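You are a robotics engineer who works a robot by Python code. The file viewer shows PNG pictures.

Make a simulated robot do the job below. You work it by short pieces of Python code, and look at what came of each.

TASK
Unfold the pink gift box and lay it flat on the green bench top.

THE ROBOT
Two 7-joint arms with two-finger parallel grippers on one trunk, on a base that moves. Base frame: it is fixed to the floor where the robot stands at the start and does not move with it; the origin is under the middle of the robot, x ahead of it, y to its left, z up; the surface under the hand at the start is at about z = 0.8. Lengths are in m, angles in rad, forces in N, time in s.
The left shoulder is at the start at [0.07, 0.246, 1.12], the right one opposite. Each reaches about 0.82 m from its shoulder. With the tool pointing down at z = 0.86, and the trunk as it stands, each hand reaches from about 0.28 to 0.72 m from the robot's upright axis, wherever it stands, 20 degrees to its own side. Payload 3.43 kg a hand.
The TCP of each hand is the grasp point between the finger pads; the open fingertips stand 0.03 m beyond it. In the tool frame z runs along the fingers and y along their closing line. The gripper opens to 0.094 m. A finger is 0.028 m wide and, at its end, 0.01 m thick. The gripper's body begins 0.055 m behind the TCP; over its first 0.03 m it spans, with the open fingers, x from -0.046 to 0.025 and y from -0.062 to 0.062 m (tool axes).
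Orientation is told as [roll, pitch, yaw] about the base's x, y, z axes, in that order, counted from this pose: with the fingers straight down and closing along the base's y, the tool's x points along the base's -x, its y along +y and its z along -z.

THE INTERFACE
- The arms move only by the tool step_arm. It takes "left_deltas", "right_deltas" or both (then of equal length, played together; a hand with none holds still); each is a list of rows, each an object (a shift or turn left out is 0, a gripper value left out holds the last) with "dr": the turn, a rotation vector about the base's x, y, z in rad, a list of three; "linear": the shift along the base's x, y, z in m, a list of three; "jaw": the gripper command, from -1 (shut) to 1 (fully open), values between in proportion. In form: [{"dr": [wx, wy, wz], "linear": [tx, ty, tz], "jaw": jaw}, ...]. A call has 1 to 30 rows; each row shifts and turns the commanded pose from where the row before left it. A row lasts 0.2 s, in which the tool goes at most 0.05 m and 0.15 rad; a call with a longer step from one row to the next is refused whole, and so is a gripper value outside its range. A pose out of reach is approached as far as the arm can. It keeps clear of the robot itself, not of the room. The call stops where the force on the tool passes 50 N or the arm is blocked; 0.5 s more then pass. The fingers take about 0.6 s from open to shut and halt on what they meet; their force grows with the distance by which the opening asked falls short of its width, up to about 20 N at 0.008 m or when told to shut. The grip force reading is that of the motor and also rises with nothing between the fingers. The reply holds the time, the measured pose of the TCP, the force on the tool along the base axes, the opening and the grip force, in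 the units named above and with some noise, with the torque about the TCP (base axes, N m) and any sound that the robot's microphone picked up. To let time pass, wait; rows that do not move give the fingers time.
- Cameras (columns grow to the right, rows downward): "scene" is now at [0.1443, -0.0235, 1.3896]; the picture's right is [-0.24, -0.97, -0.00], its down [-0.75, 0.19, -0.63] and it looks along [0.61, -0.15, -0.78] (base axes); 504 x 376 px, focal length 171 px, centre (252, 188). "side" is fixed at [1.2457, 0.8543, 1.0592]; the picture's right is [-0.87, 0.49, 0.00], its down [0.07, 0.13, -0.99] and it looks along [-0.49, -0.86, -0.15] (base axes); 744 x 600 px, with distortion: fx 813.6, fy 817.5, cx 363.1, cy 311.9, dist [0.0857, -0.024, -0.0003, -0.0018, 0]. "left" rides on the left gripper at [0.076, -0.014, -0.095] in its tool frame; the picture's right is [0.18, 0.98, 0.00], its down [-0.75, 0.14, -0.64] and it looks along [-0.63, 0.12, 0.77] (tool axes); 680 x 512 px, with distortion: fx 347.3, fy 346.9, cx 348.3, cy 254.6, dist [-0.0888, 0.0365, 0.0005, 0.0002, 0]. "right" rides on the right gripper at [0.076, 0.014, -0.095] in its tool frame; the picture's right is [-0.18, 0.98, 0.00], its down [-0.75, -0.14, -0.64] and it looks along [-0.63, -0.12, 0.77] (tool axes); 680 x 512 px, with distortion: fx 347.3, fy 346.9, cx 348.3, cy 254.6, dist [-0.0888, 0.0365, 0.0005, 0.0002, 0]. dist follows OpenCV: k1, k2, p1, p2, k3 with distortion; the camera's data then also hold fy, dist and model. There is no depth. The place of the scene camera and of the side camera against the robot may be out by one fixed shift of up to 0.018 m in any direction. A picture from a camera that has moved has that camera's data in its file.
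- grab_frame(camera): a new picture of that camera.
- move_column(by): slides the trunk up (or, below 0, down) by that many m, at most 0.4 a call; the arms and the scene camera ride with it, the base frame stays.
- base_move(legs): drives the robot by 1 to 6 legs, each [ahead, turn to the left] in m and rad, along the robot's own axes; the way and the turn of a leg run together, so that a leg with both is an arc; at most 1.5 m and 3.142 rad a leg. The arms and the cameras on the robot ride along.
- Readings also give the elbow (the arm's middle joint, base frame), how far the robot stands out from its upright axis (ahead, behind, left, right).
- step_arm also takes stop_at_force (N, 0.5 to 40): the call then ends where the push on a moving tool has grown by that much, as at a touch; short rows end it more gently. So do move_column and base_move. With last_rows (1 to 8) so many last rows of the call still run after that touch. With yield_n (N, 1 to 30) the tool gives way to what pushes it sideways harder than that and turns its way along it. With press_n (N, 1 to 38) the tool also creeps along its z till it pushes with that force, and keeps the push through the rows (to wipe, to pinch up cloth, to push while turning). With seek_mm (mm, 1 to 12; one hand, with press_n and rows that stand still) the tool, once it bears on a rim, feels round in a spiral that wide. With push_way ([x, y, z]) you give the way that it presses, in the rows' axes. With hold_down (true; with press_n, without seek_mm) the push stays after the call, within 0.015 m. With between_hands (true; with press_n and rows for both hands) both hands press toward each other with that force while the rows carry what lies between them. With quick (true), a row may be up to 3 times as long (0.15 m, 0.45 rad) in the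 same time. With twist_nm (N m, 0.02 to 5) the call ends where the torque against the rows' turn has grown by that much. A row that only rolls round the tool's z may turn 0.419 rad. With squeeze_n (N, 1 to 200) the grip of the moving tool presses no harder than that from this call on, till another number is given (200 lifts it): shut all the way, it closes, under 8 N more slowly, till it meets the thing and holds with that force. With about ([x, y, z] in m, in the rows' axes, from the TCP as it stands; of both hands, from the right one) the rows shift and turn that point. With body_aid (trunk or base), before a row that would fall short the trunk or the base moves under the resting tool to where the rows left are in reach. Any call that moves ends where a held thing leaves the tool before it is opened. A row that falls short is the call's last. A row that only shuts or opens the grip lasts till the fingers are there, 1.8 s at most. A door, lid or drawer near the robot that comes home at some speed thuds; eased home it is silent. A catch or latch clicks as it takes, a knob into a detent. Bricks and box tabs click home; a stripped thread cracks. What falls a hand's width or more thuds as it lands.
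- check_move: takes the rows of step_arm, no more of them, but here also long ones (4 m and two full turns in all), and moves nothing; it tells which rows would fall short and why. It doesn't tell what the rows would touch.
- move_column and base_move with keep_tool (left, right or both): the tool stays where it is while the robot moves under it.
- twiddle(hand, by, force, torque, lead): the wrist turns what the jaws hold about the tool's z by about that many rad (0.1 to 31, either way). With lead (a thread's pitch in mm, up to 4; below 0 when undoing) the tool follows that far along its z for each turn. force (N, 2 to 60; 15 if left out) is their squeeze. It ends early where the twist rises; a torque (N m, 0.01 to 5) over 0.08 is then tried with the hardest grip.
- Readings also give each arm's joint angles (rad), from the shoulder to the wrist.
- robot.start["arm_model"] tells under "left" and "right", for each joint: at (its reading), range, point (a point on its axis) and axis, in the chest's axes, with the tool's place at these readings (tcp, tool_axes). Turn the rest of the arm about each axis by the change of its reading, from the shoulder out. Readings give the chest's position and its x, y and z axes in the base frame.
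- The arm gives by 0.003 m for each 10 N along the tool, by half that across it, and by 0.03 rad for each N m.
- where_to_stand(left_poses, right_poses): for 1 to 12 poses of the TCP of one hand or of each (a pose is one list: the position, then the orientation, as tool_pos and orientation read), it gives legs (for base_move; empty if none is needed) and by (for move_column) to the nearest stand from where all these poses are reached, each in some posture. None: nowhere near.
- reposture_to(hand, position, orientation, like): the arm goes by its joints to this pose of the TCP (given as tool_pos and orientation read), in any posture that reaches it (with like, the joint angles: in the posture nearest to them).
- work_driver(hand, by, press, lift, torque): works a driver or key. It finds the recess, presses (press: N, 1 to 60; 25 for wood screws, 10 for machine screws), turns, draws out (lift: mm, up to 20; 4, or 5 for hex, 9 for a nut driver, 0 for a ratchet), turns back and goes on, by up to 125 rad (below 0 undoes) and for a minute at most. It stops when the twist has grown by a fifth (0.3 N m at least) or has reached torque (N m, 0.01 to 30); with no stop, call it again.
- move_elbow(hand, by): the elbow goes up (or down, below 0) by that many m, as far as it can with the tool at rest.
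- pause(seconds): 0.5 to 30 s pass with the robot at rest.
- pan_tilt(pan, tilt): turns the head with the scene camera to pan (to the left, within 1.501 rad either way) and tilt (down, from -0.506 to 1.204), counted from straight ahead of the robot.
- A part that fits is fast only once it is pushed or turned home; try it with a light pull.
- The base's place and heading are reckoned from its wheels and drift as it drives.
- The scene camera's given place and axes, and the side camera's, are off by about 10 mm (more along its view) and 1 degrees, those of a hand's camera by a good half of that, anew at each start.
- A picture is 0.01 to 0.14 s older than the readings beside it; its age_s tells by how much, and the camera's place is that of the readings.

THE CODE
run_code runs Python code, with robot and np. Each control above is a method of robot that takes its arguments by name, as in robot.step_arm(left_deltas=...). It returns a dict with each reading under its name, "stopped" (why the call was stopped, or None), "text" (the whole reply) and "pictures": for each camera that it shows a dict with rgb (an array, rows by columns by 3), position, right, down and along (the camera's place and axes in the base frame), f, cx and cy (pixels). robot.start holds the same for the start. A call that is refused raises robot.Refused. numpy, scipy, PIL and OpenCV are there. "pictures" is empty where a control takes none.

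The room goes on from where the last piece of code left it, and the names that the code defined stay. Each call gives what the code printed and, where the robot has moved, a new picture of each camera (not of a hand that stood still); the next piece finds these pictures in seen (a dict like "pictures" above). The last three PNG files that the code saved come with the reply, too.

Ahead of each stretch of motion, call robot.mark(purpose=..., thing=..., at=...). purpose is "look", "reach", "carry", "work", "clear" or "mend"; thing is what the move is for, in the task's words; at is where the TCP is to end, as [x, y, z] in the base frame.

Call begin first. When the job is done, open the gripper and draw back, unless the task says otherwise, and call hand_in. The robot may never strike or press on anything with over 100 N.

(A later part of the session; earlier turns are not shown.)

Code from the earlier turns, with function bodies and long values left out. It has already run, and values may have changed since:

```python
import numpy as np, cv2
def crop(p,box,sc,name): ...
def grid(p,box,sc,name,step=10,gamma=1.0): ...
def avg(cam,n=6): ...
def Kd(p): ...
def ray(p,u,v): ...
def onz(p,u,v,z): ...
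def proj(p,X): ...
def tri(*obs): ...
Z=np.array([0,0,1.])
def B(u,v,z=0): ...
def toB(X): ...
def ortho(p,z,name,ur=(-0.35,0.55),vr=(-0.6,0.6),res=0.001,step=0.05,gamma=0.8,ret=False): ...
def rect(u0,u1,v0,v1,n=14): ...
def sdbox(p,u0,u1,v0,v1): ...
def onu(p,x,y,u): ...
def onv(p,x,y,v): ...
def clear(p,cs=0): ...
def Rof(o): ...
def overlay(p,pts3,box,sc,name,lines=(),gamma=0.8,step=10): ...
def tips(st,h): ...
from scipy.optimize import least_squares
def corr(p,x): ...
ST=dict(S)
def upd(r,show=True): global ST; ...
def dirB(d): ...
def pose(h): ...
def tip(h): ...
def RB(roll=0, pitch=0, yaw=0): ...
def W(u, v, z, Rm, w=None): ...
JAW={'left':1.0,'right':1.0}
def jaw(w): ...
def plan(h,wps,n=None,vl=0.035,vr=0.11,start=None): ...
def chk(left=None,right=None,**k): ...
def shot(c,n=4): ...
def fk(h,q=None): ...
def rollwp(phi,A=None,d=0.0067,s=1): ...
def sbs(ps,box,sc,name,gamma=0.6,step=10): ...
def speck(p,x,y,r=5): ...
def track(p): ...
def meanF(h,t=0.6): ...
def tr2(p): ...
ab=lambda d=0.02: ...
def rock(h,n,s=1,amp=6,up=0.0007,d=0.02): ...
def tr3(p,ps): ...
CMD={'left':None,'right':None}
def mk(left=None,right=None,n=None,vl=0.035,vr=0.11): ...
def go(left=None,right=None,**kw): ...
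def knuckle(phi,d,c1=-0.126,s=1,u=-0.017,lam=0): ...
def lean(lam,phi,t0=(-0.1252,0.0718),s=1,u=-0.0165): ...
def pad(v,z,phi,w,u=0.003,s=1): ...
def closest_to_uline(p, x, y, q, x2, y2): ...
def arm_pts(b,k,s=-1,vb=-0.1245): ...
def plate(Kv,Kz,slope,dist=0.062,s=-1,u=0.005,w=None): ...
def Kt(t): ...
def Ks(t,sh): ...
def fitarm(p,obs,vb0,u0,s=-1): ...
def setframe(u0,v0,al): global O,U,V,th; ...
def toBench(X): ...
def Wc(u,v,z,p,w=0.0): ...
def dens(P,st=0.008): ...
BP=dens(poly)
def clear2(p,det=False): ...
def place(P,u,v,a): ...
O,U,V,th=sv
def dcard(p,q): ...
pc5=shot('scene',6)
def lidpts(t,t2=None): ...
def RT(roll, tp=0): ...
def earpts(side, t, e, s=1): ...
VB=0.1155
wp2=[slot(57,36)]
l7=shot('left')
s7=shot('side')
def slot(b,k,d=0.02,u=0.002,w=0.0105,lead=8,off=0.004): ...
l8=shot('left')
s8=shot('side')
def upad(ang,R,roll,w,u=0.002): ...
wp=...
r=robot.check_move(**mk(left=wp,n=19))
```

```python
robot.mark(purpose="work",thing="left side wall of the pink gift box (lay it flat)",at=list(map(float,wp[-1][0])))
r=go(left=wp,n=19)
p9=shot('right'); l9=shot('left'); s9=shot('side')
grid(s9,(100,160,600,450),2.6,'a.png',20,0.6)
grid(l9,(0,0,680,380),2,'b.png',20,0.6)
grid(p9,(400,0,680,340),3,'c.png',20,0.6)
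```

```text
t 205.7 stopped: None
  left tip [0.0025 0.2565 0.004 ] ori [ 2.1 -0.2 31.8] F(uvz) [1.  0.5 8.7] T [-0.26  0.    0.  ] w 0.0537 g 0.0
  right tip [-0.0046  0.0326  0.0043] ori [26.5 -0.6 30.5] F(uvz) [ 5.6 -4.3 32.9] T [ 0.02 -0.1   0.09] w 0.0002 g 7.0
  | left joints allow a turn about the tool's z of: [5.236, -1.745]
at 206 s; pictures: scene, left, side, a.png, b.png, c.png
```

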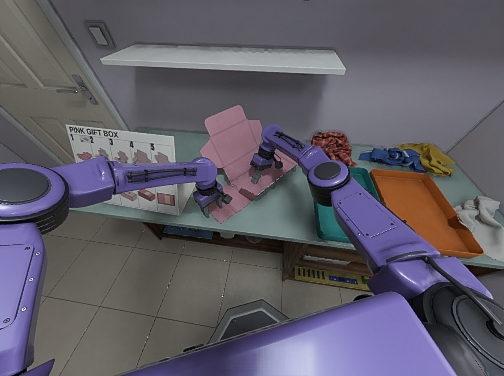

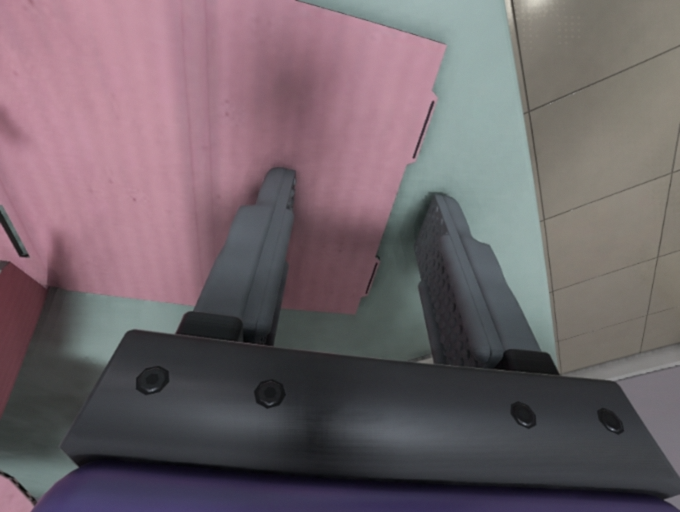

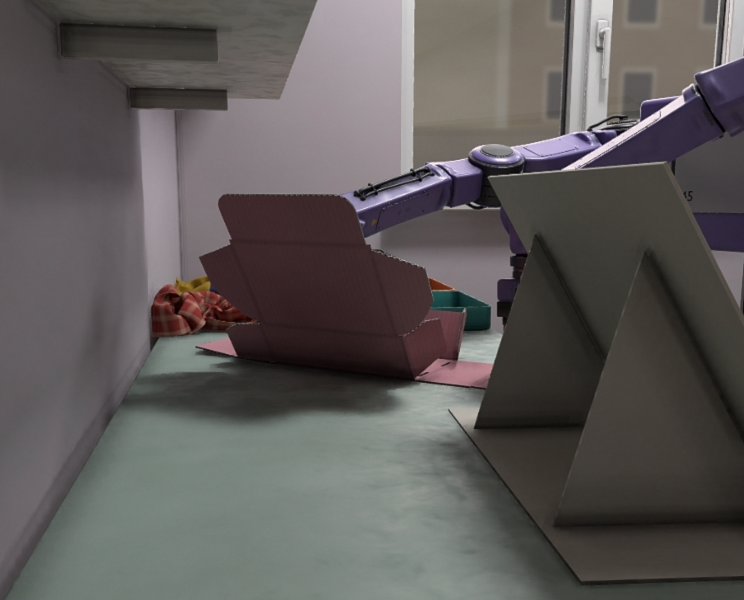

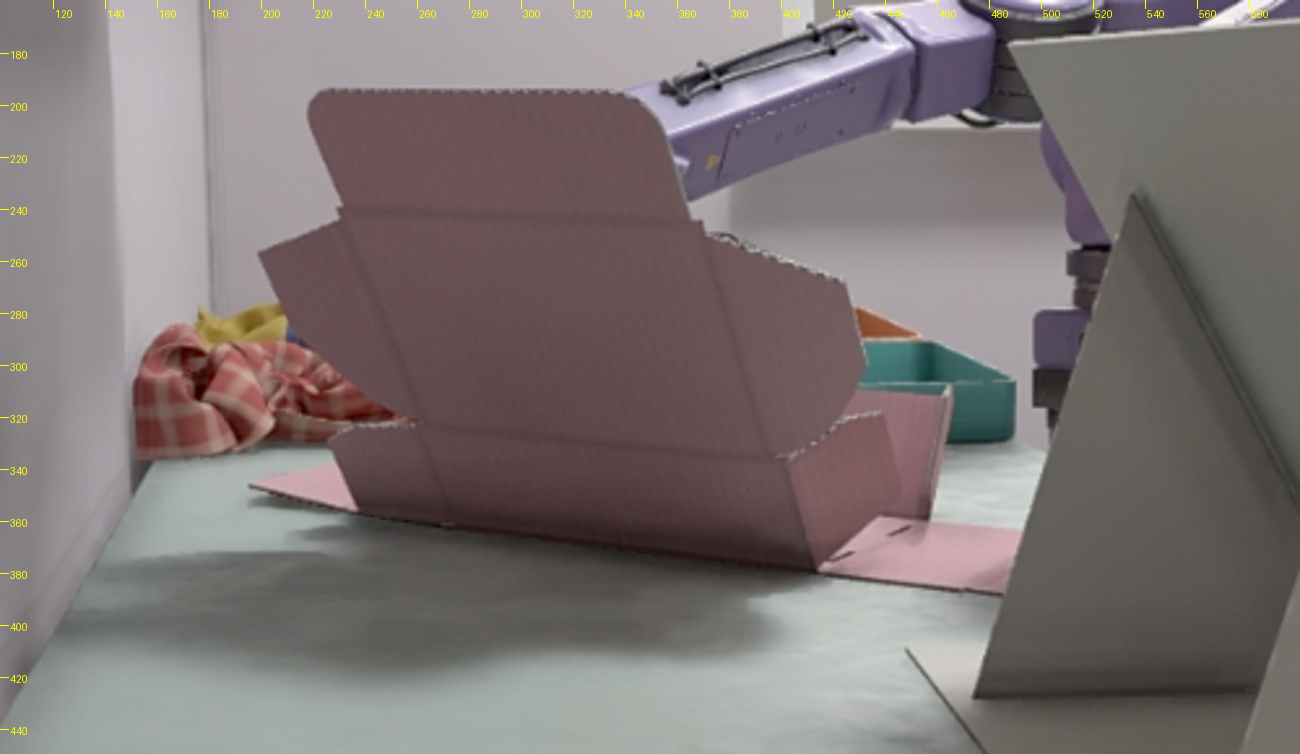

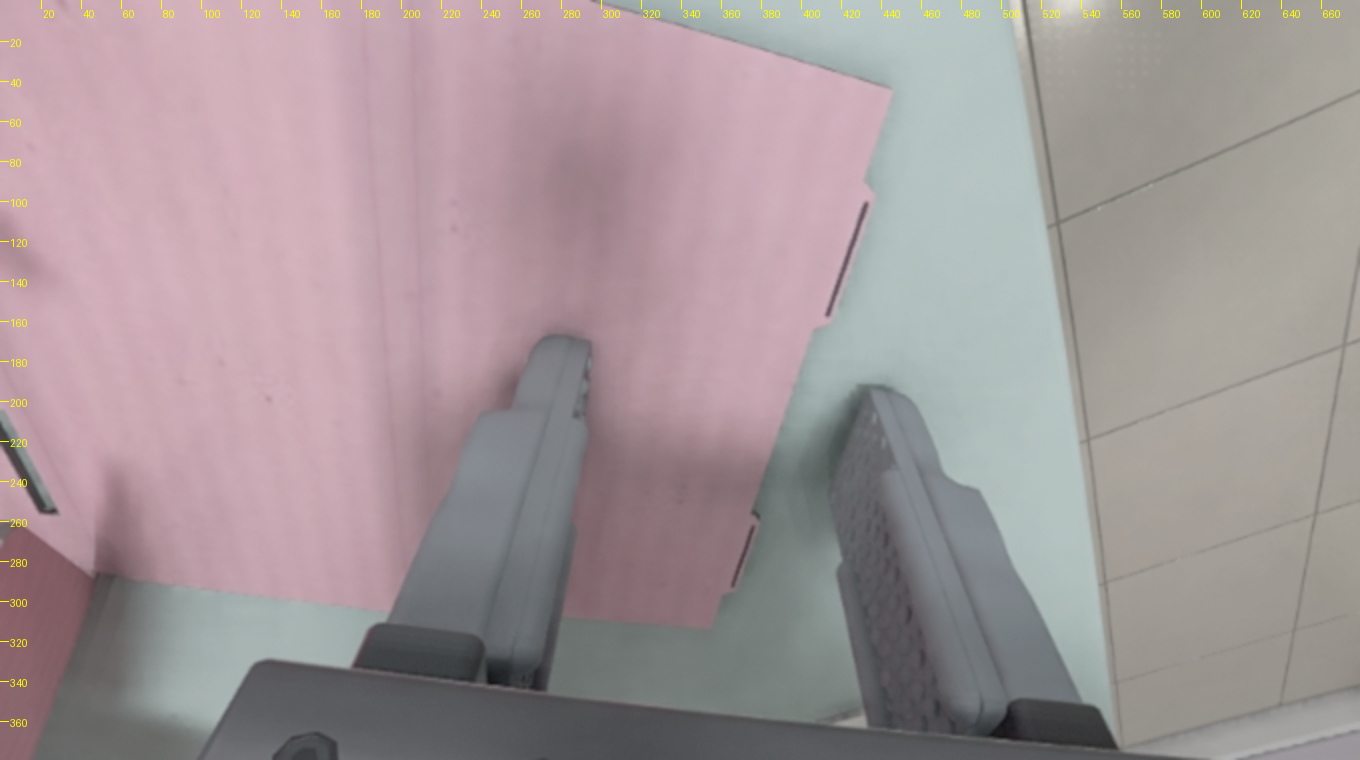

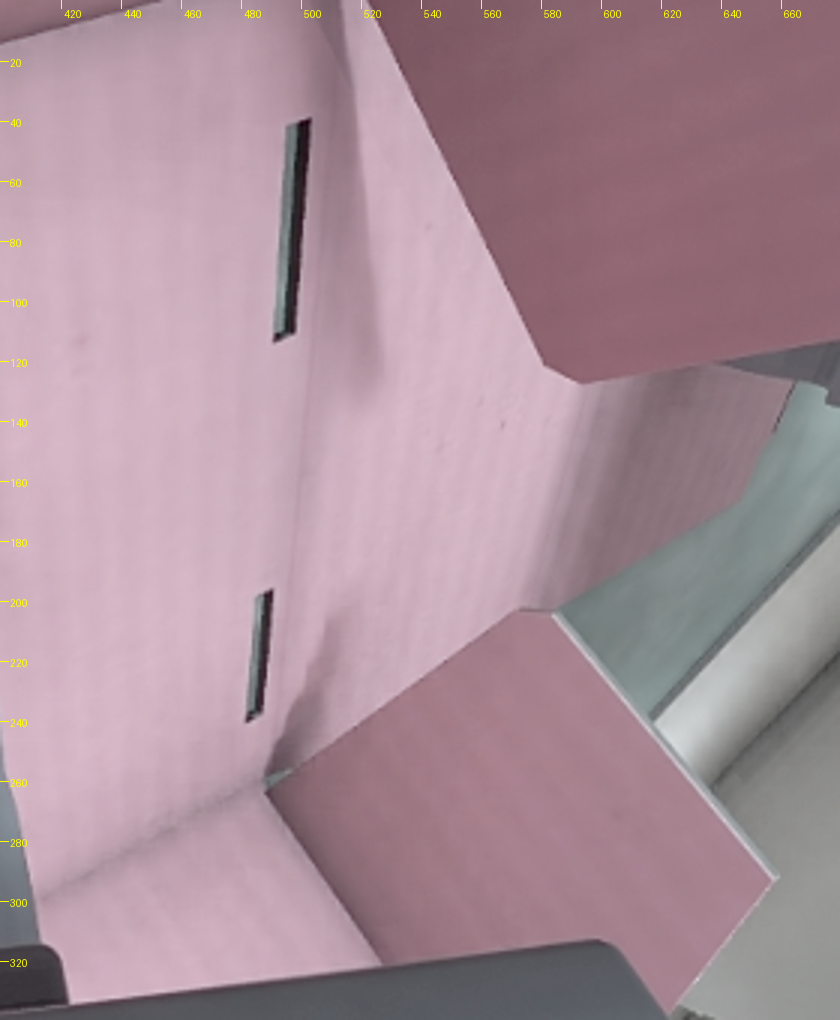

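```python
def earP(side,t,e,rho,r):
    t=np.radians(t);e=np.radians(e); up=np.array([side*np.sin(t),0,np.cos(t)]); inn=np.array([-side*np.cos(t),0,np.sin(t)])
    h=np.array([0.002+side*0.073,0.1125,0.001]); d=inn*np.cos(e)+np.array([0,1,0])*np.sin(e)
    return h+r*up+rho*d
def f(x):
    t,e,r1,r2,dx,dy=x
    a=proj(p9,np.array([B(*earP(1,t,e,0,0.001)),B(*earP(1,t,e,0.064,r1)),B(*earP(1,t,e,0.064,r2))]))-np.array([(487,262),(585,203),(658,293)])
    b=proj(s9,np.array([B(*earP(1,t,e,0,0.001)),B(*earP(1,t,e,0,0.075)),B(*earP(1,t,e,0.064,r2))]))+[dx,dy]-np.array([(415,379),(403,335),(438,318)])
    return np.r_[a.ravel(),b.ravel()]
r=least_squares(f,[30,15,0.01,0.06,0,-7]); print(r.x,r.fun.round(1)); tb,eb,r1,r2=r.x[:4]
def f(x):
    t,e=x
    return (proj(p9,B(*earP(-1,t,e,0.064,r1)))-np.array([(594,127)])).ravel()
r=least_squares(f,[12,15]); print(r.x); tf,ef=r.x
print('back ear',[earP(1,tb,eb,0.064,q).round(3) for q in (r1,r2)],'front ear',[earP(-1,tf,ef,0.064,q).round(3) for q in (r1,r2)])
for e in (17,45,70,90,100,110): print(e,earP(1,tb,e,0.045,0.028).round(4),'tip bottom z',earP(1,tb,e,0.064,r1)[2].round(4),'| front',earP(-1,tf,e,0.045,0.035).round(4),earP(-1,tf,e,0.064,r1)[2].round(4))
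```

```text
[30.1255 25.3813  0.0047  0.0565 -2.6501 -8.8718] [ 1.5  1.  -1.8  1.5  0.5  0.3 -1.2 -1.4 -1.  -0.3  2.2  1.7]
[35.1501  5.863 ]
back ear [array([0.027, 0.14 , 0.034]), array([0.053, 0.14 , 0.079])] front ear [array([-0.022,  0.119,  0.041]), array([-0.051,  0.119,  0.084])]
17 [0.0518 0.1257 0.0468] tip bottom z 0.0357 | front [-0.056   0.1257  0.0544] 0.04
45 [0.0615 0.1443 0.0412] tip bottom z 0.0277 | front [-0.0651  0.1443  0.0479] 0.0309
70 [0.0757 0.1548 0.0329] tip bottom z 0.016 | front [-0.0786  0.1548  0.0385] 0.0174
90 [0.0891 0.1575 0.0252] tip bottom z 0.005 | front [-0.0912  0.1575  0.0296] 0.0048
100 [0.0958 0.1568 0.0213] tip bottom z -0.0005 | front [-0.0975  0.1568  0.0251] -0.0016
110 [0.1024 0.1548 0.0175] tip bottom z -0.006 | front [-0.1037  0.1548  0.0208] -0.0078
at 206 s; pictures: none, as the robot has not moved
```

```python
def f(x):
    t,e,dx,dy=x
    a=proj(p9,B(*earP(-1,t,e,0.064,0.006)))-np.array([(594,127)])
    b=proj(s9,np.array([B(*earP(-1,t,e,0,0.001)),B(*earP(-1,t,e,0,0.075))]))+[dx,dy]-np.array([(457.5,360),(463,309)])
    return np.r_[0.3*a.ravel(),b.ravel()]
r=least_squares(f,[12,15,-2,-8]); print(r.x,r.fun.round(1)); tf,ef=r.x[:2]
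def earwp(side,t,e,rho,r,Rm,gap=0.0):
    P=earP(side,t,e,rho,r); tt=np.radians(t); ee=np.radians(e); inn=np.array([-side*np.cos(tt),0,np.sin(tt)])
    m=inn*np.sin(ee)-np.array([0,1,0])*np.cos(ee)
    C=np.array([dirB(Rm@np.array([sx*0.0135,sy*0.009,0])) for sx in(-1,1) for sy in(-1,1)])
    d=C@m; wgt=np.exp(-(d-d.min())/0.002); c=(C*wgt[:,None]).sum(0)/wgt.sum()
    x=P+m*(0.001+gap)-c; x=x+m*(c@m-d.min())
    return W(*x,Rm,0.0)
Rb=RB(roll=-10,pitch=-15); Rf=RB(roll=-10,pitch=0)
wa=[W(0.003,0.245,0.03,RB(roll=-2),0.035),W(0.006,0.19,0.056,RB(roll=-8,pitch=-4),0.004),W(0.008,0.125,0.052,RB(roll=-10,pitch=-8),0.0),W(0.018,0.108,0.045,RB(roll=-10,pitch=-12),0.0)]
wb=[earwp(1,tb,25,0.046,0.024,Rb,0.006)]+[earwp(1,tb,e,0.046,0.022,Rb) for e in (45,65,85,103)]
for w in wa+wb: print(toB(w[0]+0.03*w[1][:,2]).round(4))
wf=[earwp(-1,tf,ef,0.046,0.03,Rf,0.006)]+[earwp(-1,tf,e,0.046,0.027,Rf) for e in (45,65,85,108)]
for w in wf: print('f',toB(w[0]+0.03*w[1][:,2]).round(4))
print([earP(-1,tf,ef,0.064,q).round(3) for q in (0.005,0.057)], [earP(-1,tf,e,0.064,0.005)[2].round(4) for e in (100,105,110)])
r=robot.check_move(**mk(left=wa+wb,n=20)); print(r['text'] if isinstance(r,dict) else r)
```

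```text
[24.5352 16.3353 -2.4217 -7.6515] [-1.7 -1.7 -1.5 -1.7  1.5  1.7]
[0.003 0.245 0.03 ]
[0.006 0.19  0.056]
[0.008 0.125 0.052]
[0.018 0.108 0.045]
[0.0356 0.1161 0.0424]
[0.0443 0.1349 0.0348]
[0.0553 0.1445 0.0284]
[0.0682 0.1518 0.0204]
[0.0806 0.1619 0.0113]
f [-0.0288  0.1097  0.049 ]
f [-0.0385  0.1355  0.0409]
f [-0.0501  0.1451  0.0356]
f [-0.0637  0.1528  0.0288]
f [-0.0804  0.1637  0.019 ]
[array([-0.017,  0.131,  0.031]), array([-0.039,  0.131,  0.078])] [np.float64(0.0009), np.float64(-0.0013), np.float64(-0.0035)]
every row is in reach
at 206 s; pictures: scene, side
```

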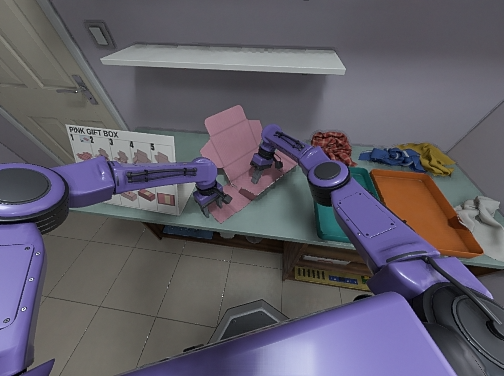

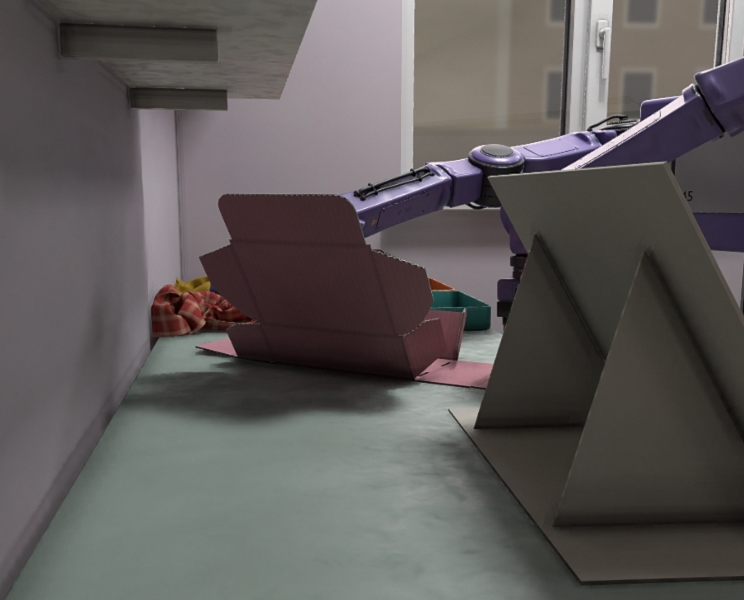

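```python
wb=[earwp(1,tb,25,0.046,0.025,Rb,0.006)]+[earwp(1,tb,e,0.046,0.025,Rb) for e in (45,65,85,104)]
robot.mark(purpose="reach",thing="left back ear of the pink gift box",at=list(map(float,wb[0][0])))
r=go(left=wa+wb[:1],n=11)
if not r['stopped'] and np.linalg.norm(r['left_ft_force'])<3:
    robot.mark(purpose="work",thing="left back ear of the pink gift box (swing it straight)",at=list(map(float,wb[-1][0])))
    r=go(left=wb[1:],n=8)
p10=shot('right'); l10=shot('left'); s10=shot('side')
grid(s10,(100,160,600,450),2.6,'a.png',20,0.6)
grid(p10,(400,0,680,340),3,'c.png',20,0.6)
```

```text
t 206.9 stopped: stopped in row 5 (right hand): the force on the tool passed its limit at 65 N (the readings are from after the stop); the commanded pose is now the measured one
  left tip [0.0063 0.2464 0.0238] ori [-1.4 -0.4 31.5] F(uvz) [0.1 0.  0. ] T [-0.03 -0.02 -0.01] w 0.005 g 0.0
  right tip [-0.0037  0.0274  0.0056] ori [26.2 -0.1 30.2] F(uvz) [-3.4 -0.2  7.1] T [ 0.05  0.09 -0.01] w 0.0002 g 0.1
  | left joints allow a turn about the tool's z of: [5.236, -1.745]
  | stops so far: 1, the hardest at 65 N
  | stopped in row 5 (right hand): the force on the tool passed its limit at 65 N (the readings are from after the stop); the commanded pose is now the measured one
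at 207 s; hardest force stop 65 N; pictures: scene, right, left, side, a.png, c.png
```

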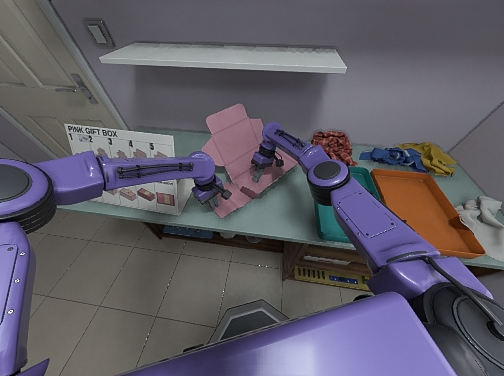

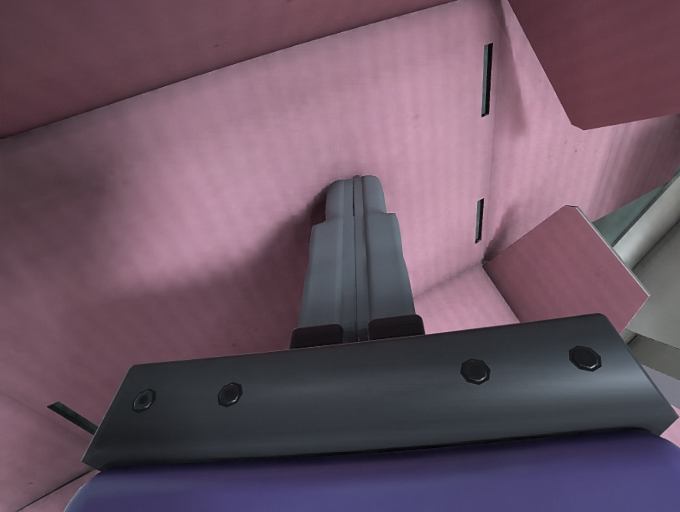

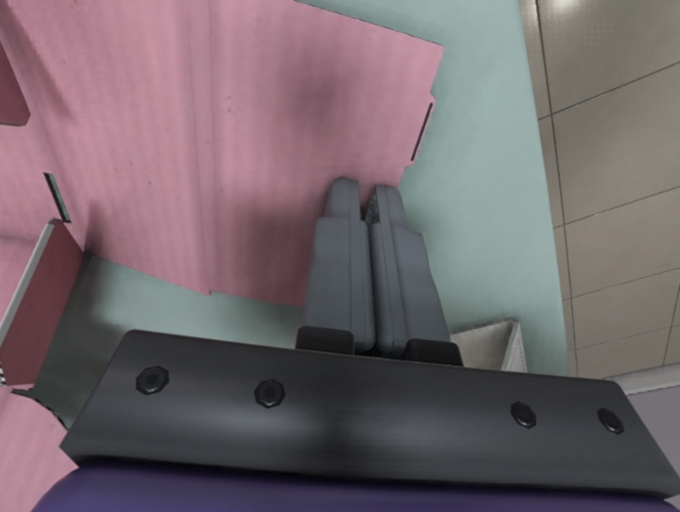

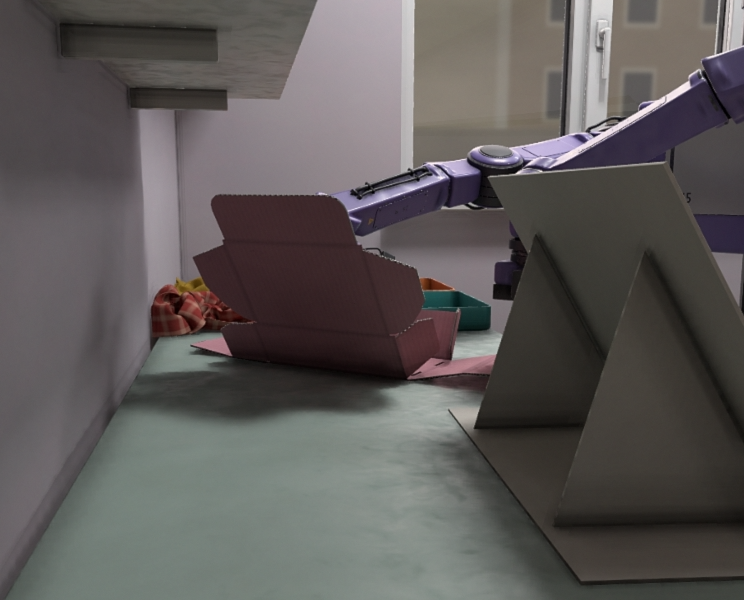

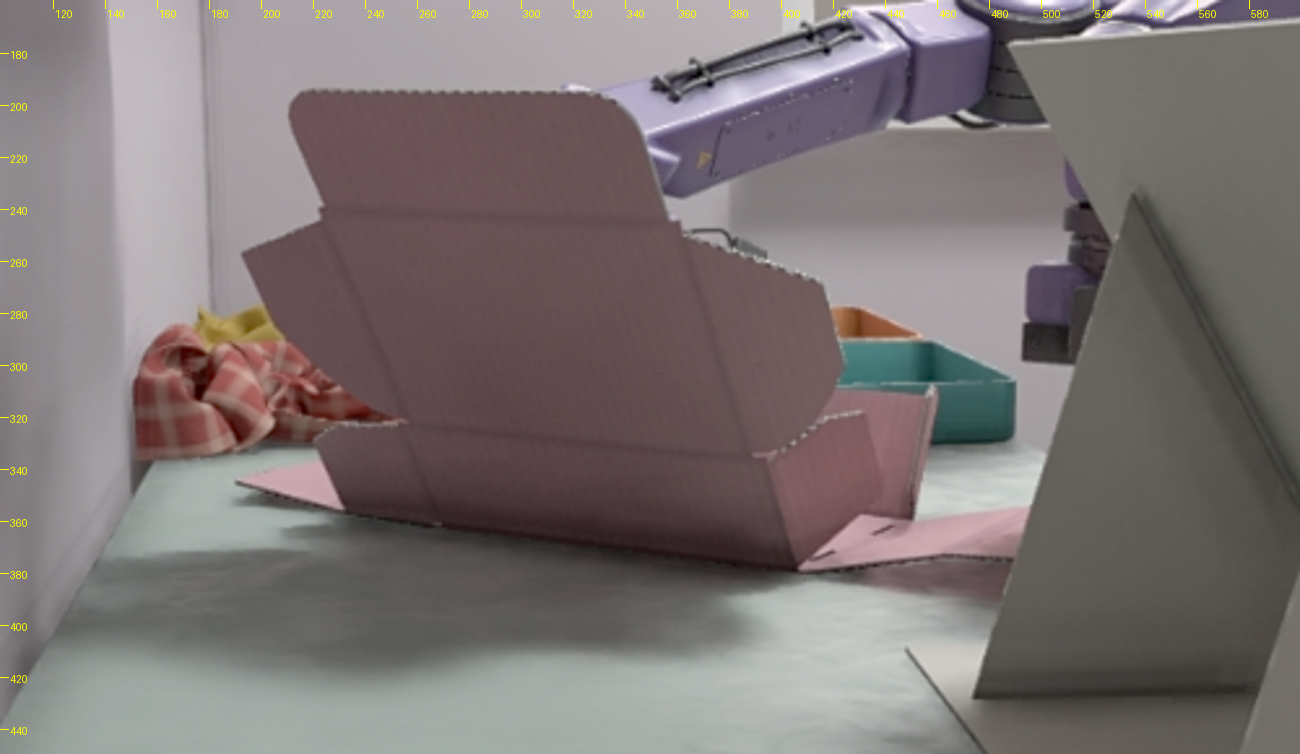

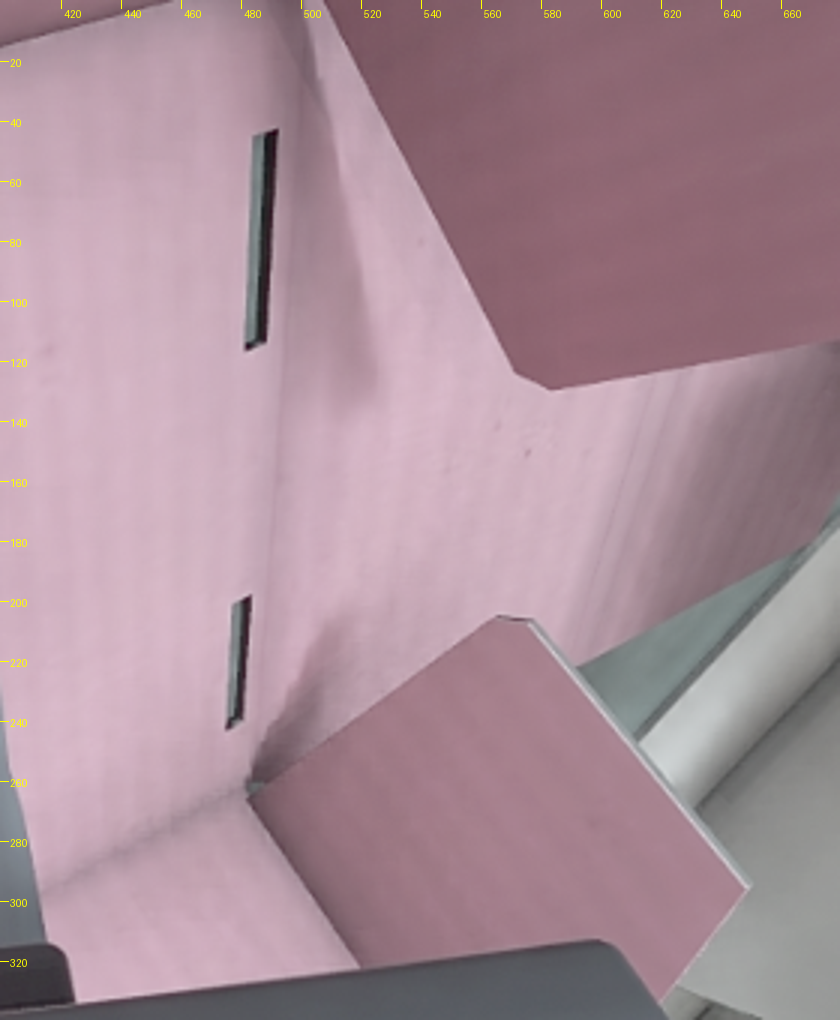

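```python
pc=shot('scene',6)
print('scene cam z before/now',pc5['position'],pc['position'],ST['chest position'],ST['trunk travel left (down, up)'])
print(r['text'])
for nm,p,pts in (('before',p9,[(503,39),(491,113),(490,196),(482,239),(487,262)]),('now',p10,[(492,43),(481.5,116),(483,198),(475,242),(481,265)])):
    print(nm,[toB(onz(p,x,y,0.802))[:2].round(4).tolist() for x,y in pts])
print('left cam corner before',toB(onz(l9,48,287,0.802)),'now',toB(onz(l10,86,252,0.802)))
print('side before',toB(onz(s9,415,379+8,0.801)),'now',toB(onz(s10,407,378.5+8,0.801)))
```

```text
scene cam z before/now [ 0.1381 -0.0213  1.3897] [ 0.142  -0.0238  1.3881] [-0.0012, 0.002, 1.1181] [-0.698, 0.142]
time: 206.9
left_tool_pos: [0.5292, 0.0457, 0.8538]
left_orientation: [-0.024, -0.007, 0.55]
left_ft_force: [0.1, 0.1, 0.0]
left_ft_torque: [-0.02, -0.03, -0.01]
left_width: 0.005
left_grasp_force: 0.0
left_joint angles: [1.902, 0.223, 0.916, 1.47, -0.808, -1.229, 1.918]
left_elbow: [0.3452, 0.2852, 1.1951]
right_tool_pos: [0.6423, -0.1582, 0.8325]
right_orientation: [0.458, -0.001, 0.527]
right_ft_force: [-2.8, -1.9, 7.1]
right_ft_torque: [0.0, 0.1, -0.01]
right_width: 0.0002
right_grasp_force: 0.1
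right_joint angles: [1.456, 0.148, 1.182, 0.344, -0.22, -1.815, 0.148]
right_elbow: [0.3578, -0.2638, 1.0725]
left joints allow a turn about the tool's z of: [5.236, -1.745]
trunk travel left (down, up): [-0.698, 0.142]
robot x, y, heading: [-0.0003, 0.0016, -0.001]
stands out: [0.745, 0.272, 0.366, 0.328]
chest position: [-0.0012, 0.002, 1.1181]
chest axes: [[1.0, 0.0006, 0.0011], [-0.0006, 1.0, -0.0019], [-0.0011, 0.0019, 1.0]]
head pan, tilt: [-0.243, 0.888]
stops so far: 1, the hardest at 65 N
stopped in row 5 (right hand): the force on the tool passed its limit at 65 N (the readings are from after the stop); the commanded pose is now the measured one
before [[-0.0504, 0.1104], [-0.0216, 0.1061], [0.0239, 0.109], [0.0518, 0.1053], [0.0736, 0.111]]
now [[-0.0492, 0.1023], [-0.0204, 0.0978], [0.0252, 0.101], [0.0537, 0.0967], [0.0759, 0.1026]]
left cam corner before [0.0739 0.1121 0.002 ] now [0.0772 0.1008 0.002 ]
side before [0.0762 0.1106 0.001 ] now [0.0788 0.1    0.001 ]
at 207 s; pictures: none, as the robot has not moved
```

```python
print('planned',clear2(place(BP,0.086,-0.113,53),True))
print('before',clear2(place(BP,0.086+0.002,-0.113+0.001,53),True))
print('now',clear2(place(BP,0.0976,-0.1167,53),True))
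Pn=place(BP,0.0976,-0.1167,53); i=np.argmax(Pn[:,0]); print('nearest to wall',BP[i],Pn[i])
pc=shot('scene',8); ortho(pc,0.0,'a.png',ur=(-0.3,0.5),vr=(-0.45,0.45),res=0.0008)
```

```text
planned [0.0313, 0.0221, 0.0563, 0.0206, 0.0198]
before [0.0331, 0.0231, 0.0573, 0.0186, 0.0218]
now [0.0431, 0.0184, 0.0526, 0.009, 0.0314]
nearest to wall [ 0.26  -0.184] [ 0.401  -0.0198]
at 207 s; pictures: a.png
```

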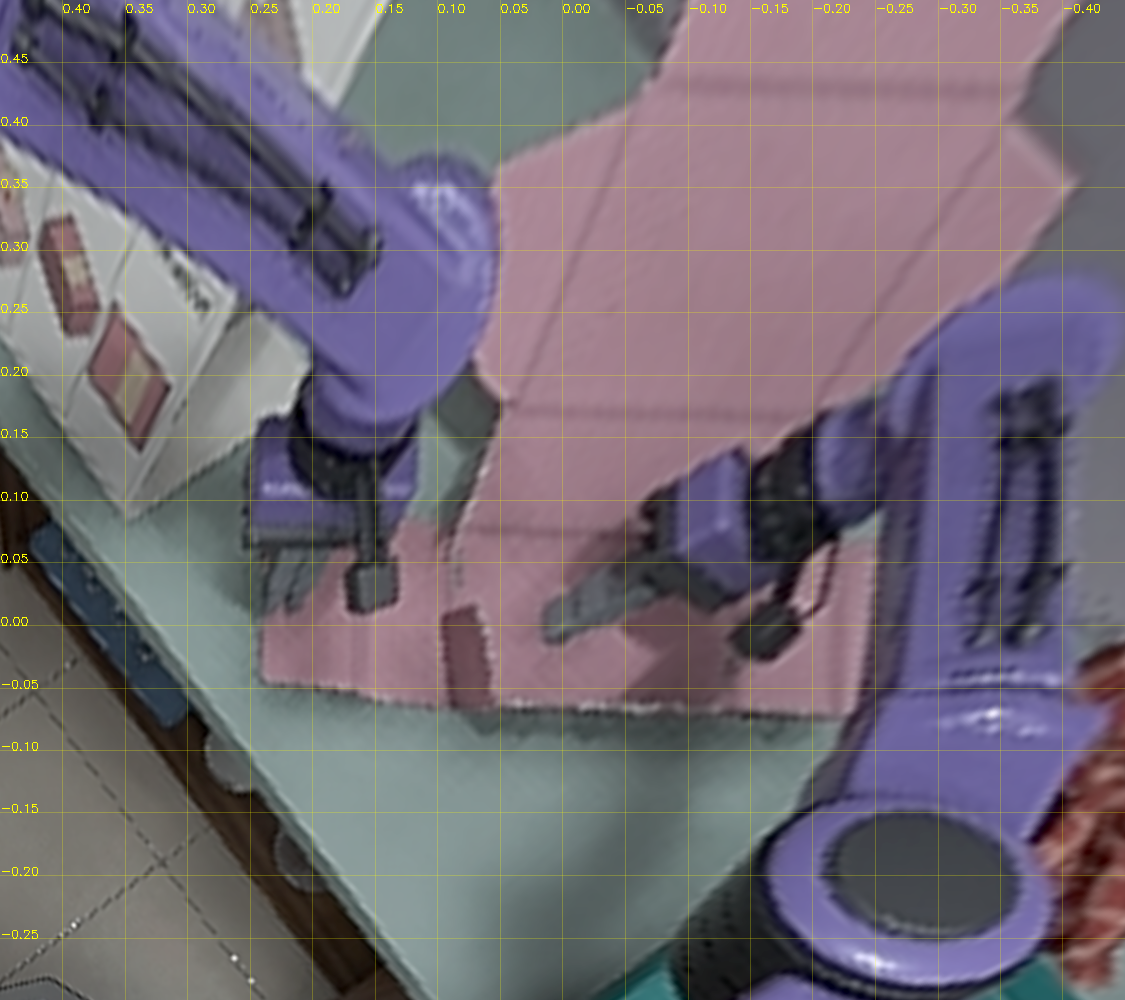

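```python
CMD['left']=None; CMD['right']=None; JAW['left']=jaw(0.005)
t,Rm=pose('right'); wr=[(t+V*0.011-U*0.003-Z*0.0008,Rm,None)]
wa=[W(0.007,0.225,0.05,RB(roll=-5,pitch=-2),0.0),W(0.008,0.18,0.06,RB(roll=-8,pitch=-5),0.0),W(0.009,0.125,0.054,RB(roll=-10,pitch=-8),0.0),W(0.018,0.108,0.046,RB(roll=-10,pitch=-12),0.0)]
r=robot.check_move(**mk(left=wa,right=wr,n=10)); print(r['text'] if isinstance(r,dict) else r)
robot.mark(purpose="mend",thing="pink gift box (ease it back 1 cm while reaching for its left back ear)",at=list(map(float,wr[-1][0])))
r=go(left=wa,right=wr,n=10)
p11=shot('right'); l11=shot('left'); s11=shot('side')
grid(s11,(100,160,600,450),2.6,'a.png',20,0.6)
grid(p11,(400,0,680,340),3,'c.png',20,0.6)
```

```text
every row is in reach
t 210.4 stopped: None
  left tip [0.0153 0.1086 0.0482] ori [-10.1 -11.7  33.7] F(uvz) [-0.1 -0.2 -0.1] T [-0.01  0.01  0.01] w 0.0001 g 15.6
  right tip [-0.0067  0.035   0.0054] ori [25.9 -0.5 30.1] F(uvz) [ 0.5 -4.3 11.7] T [-0.13 -0.02 -0.03] w 0.0002 g 0.0
  | left joints allow a turn about the tool's z of: [5.061, -1.222]
  | right joints allow a turn about the tool's z of: [2.967, -3.316]
  | stops so far: 1, the hardest at 65 N
at 210 s; pictures: scene, right, left, side, a.png, c.png
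```

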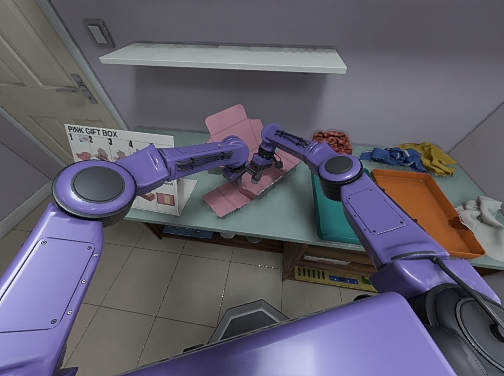

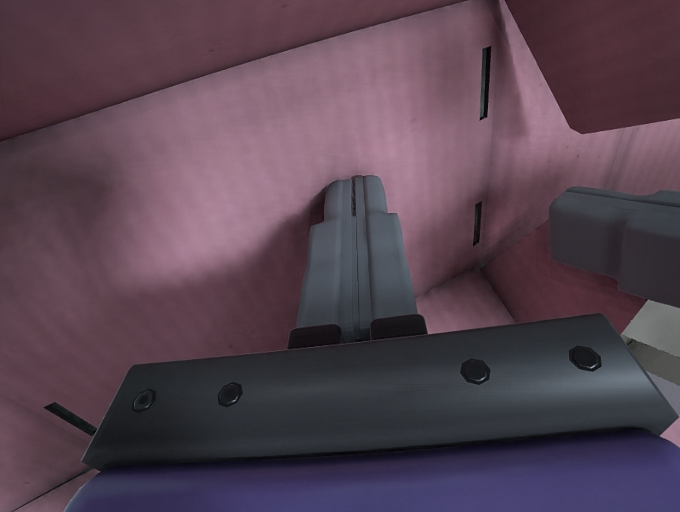

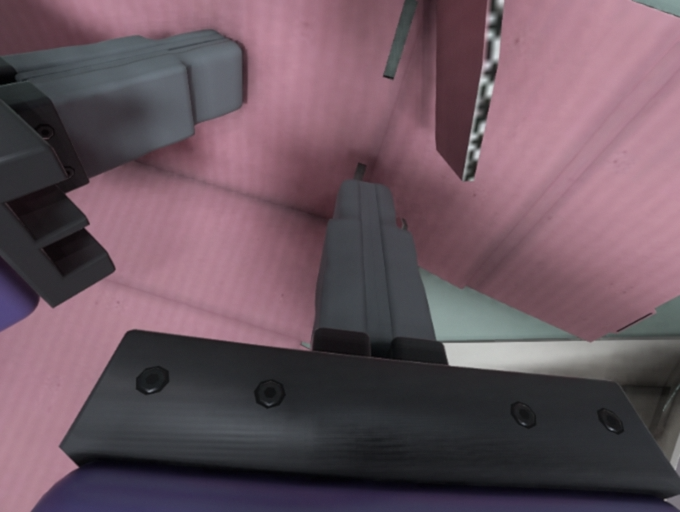

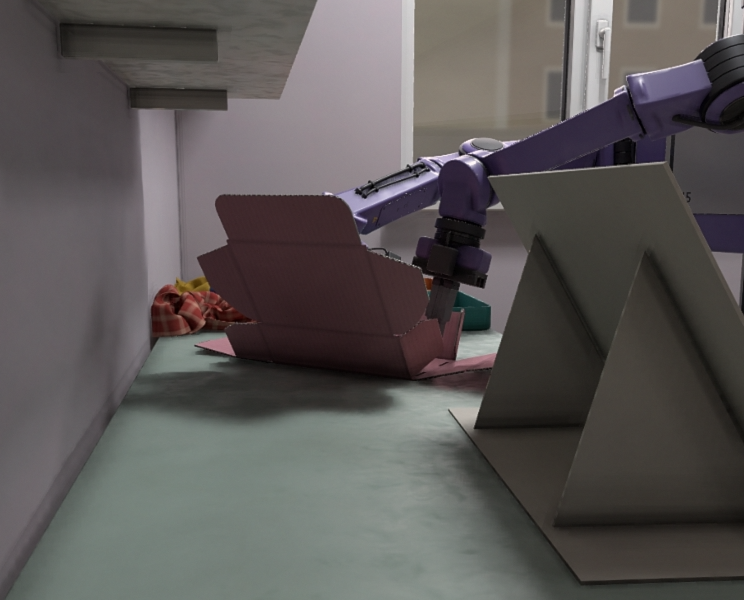

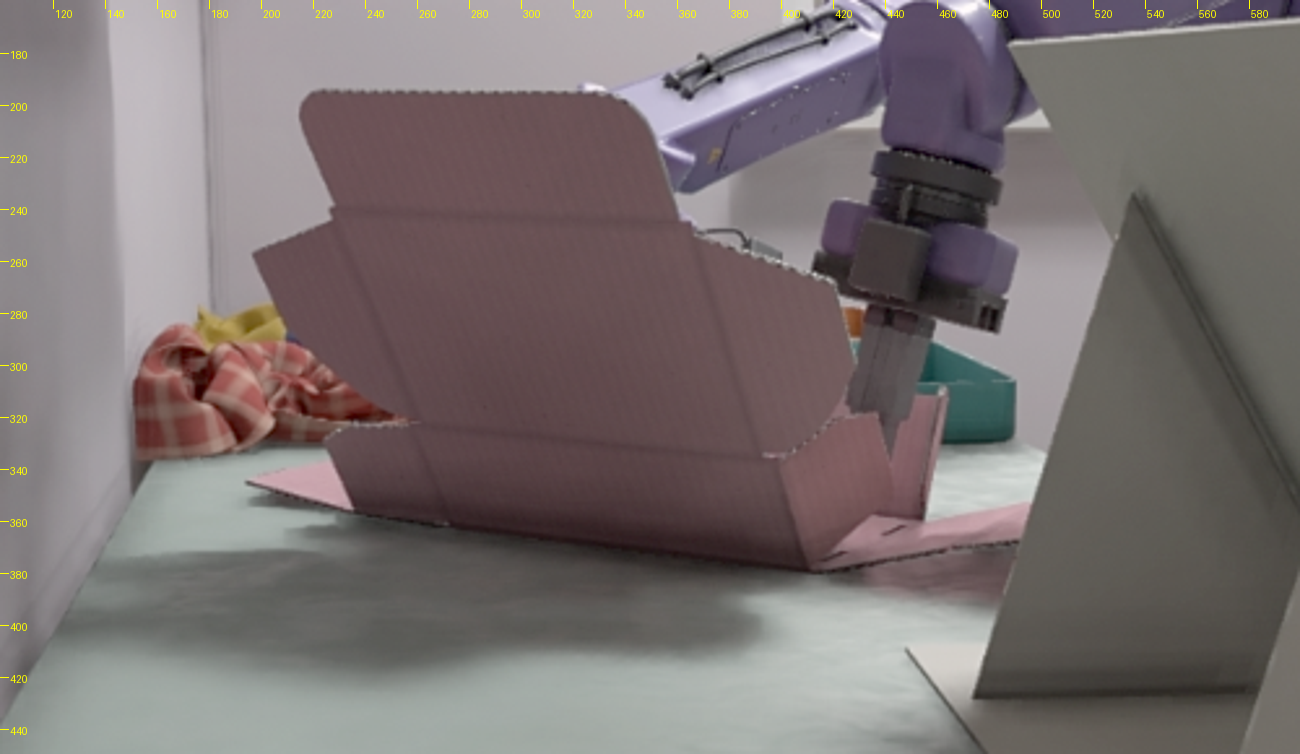

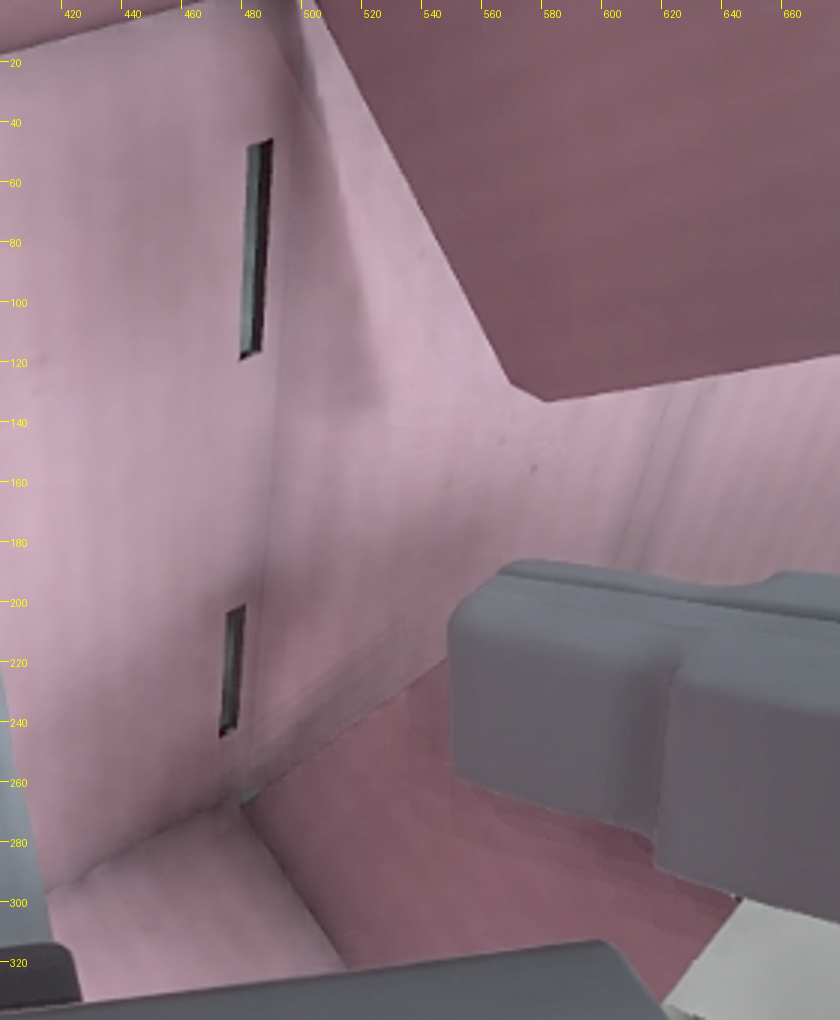

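```python
print('slots',[toB(onz(p11,x,y,0.802))[:2].round(4).tolist() for x,y in [(490.5,45),(479.5,119),(481.5,201),(473,245),(479,268)]])
grid(l11,(380,0,680,360),3.5,'a.png',20,0.7)
grid(s11,(390,330,510,400),8,'b.png',10,0.6)
```

```text
slots [[-0.0509, 0.1078], [-0.0219, 0.1031], [0.0238, 0.1065], [0.0523, 0.1018], [0.0747, 0.1075]]
at 210 s; pictures: a.png, b.png
```

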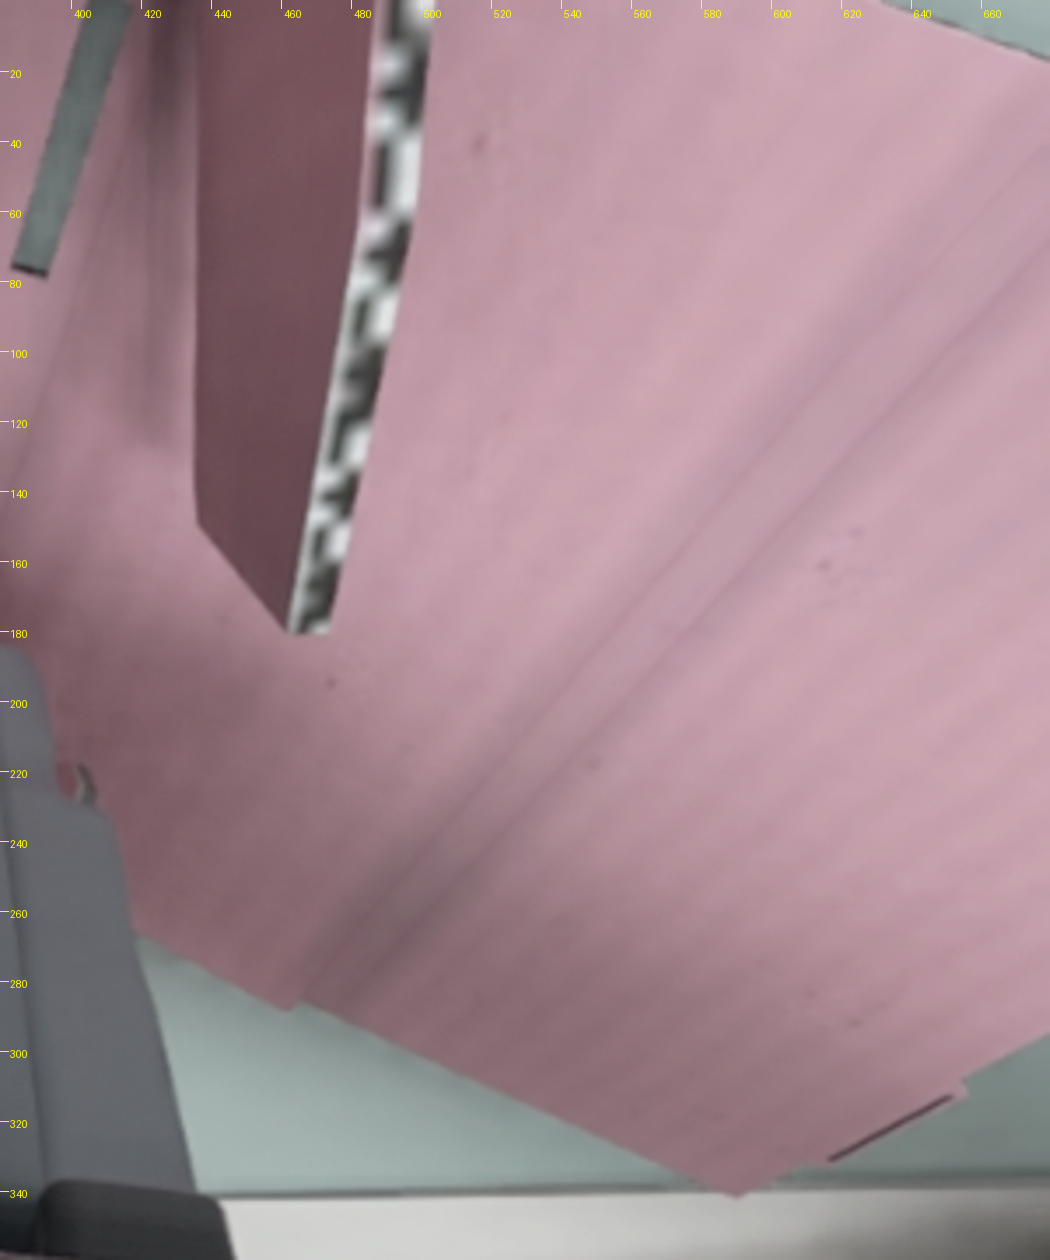

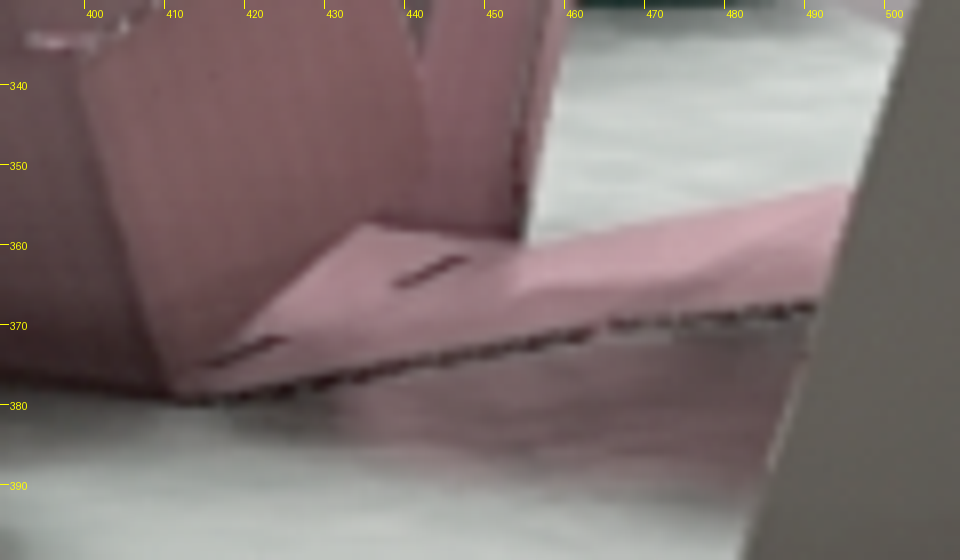

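```python
def f(x):
    b,k,dx,dy,du,dv=x; c1,c2,e=arm_pts(np.radians(b),np.radians(k),1,0.112+dv); h=np.array([0.112+dv,0.002])
    a=proj(l11,np.array([B(0.0745+du,*c1),B(0.068+du,*e)]))-np.array([(462,288),(590,341)])
    P=proj(s11,np.array([B(0.0745+du,*h),B(0.0745+du,*c1),B(0.068+du,*c2),B(0.068+du,*e),B(-0.0695+du,*h)]))+[dx,dy]
    d=P[3]-P[2]; y=P[2][1]+d[1]/d[0]*(490-P[2][0])
    return np.r_[a.ravel()*0.5,P[0]-(413,379.3),P[1]-(463,370.7),y-367.7,du/0.002,dv/0.002]
r=least_squares(f,[14,-5,-2,-8,0,0]); print(r.x.round(4),r.fun.round(1)); print([q.round(4) for q in arm_pts(np.radians(r.x[0]),np.radians(r.x[1]),1,0.112)])
```

```text
[15.4698 -4.3693 -0.3843 -6.7472  0.003  -0.004 ] [ 0.1  0.2  1.2 -0.2 -0.6  0.2  0.6  0.  -0.3  1.5 -2. ]
[array([0.1848, 0.0221]), array([0.1912, 0.0237]), array([0.262 , 0.0376])]
at 210 s; pictures: none, as the robot has not moved
```

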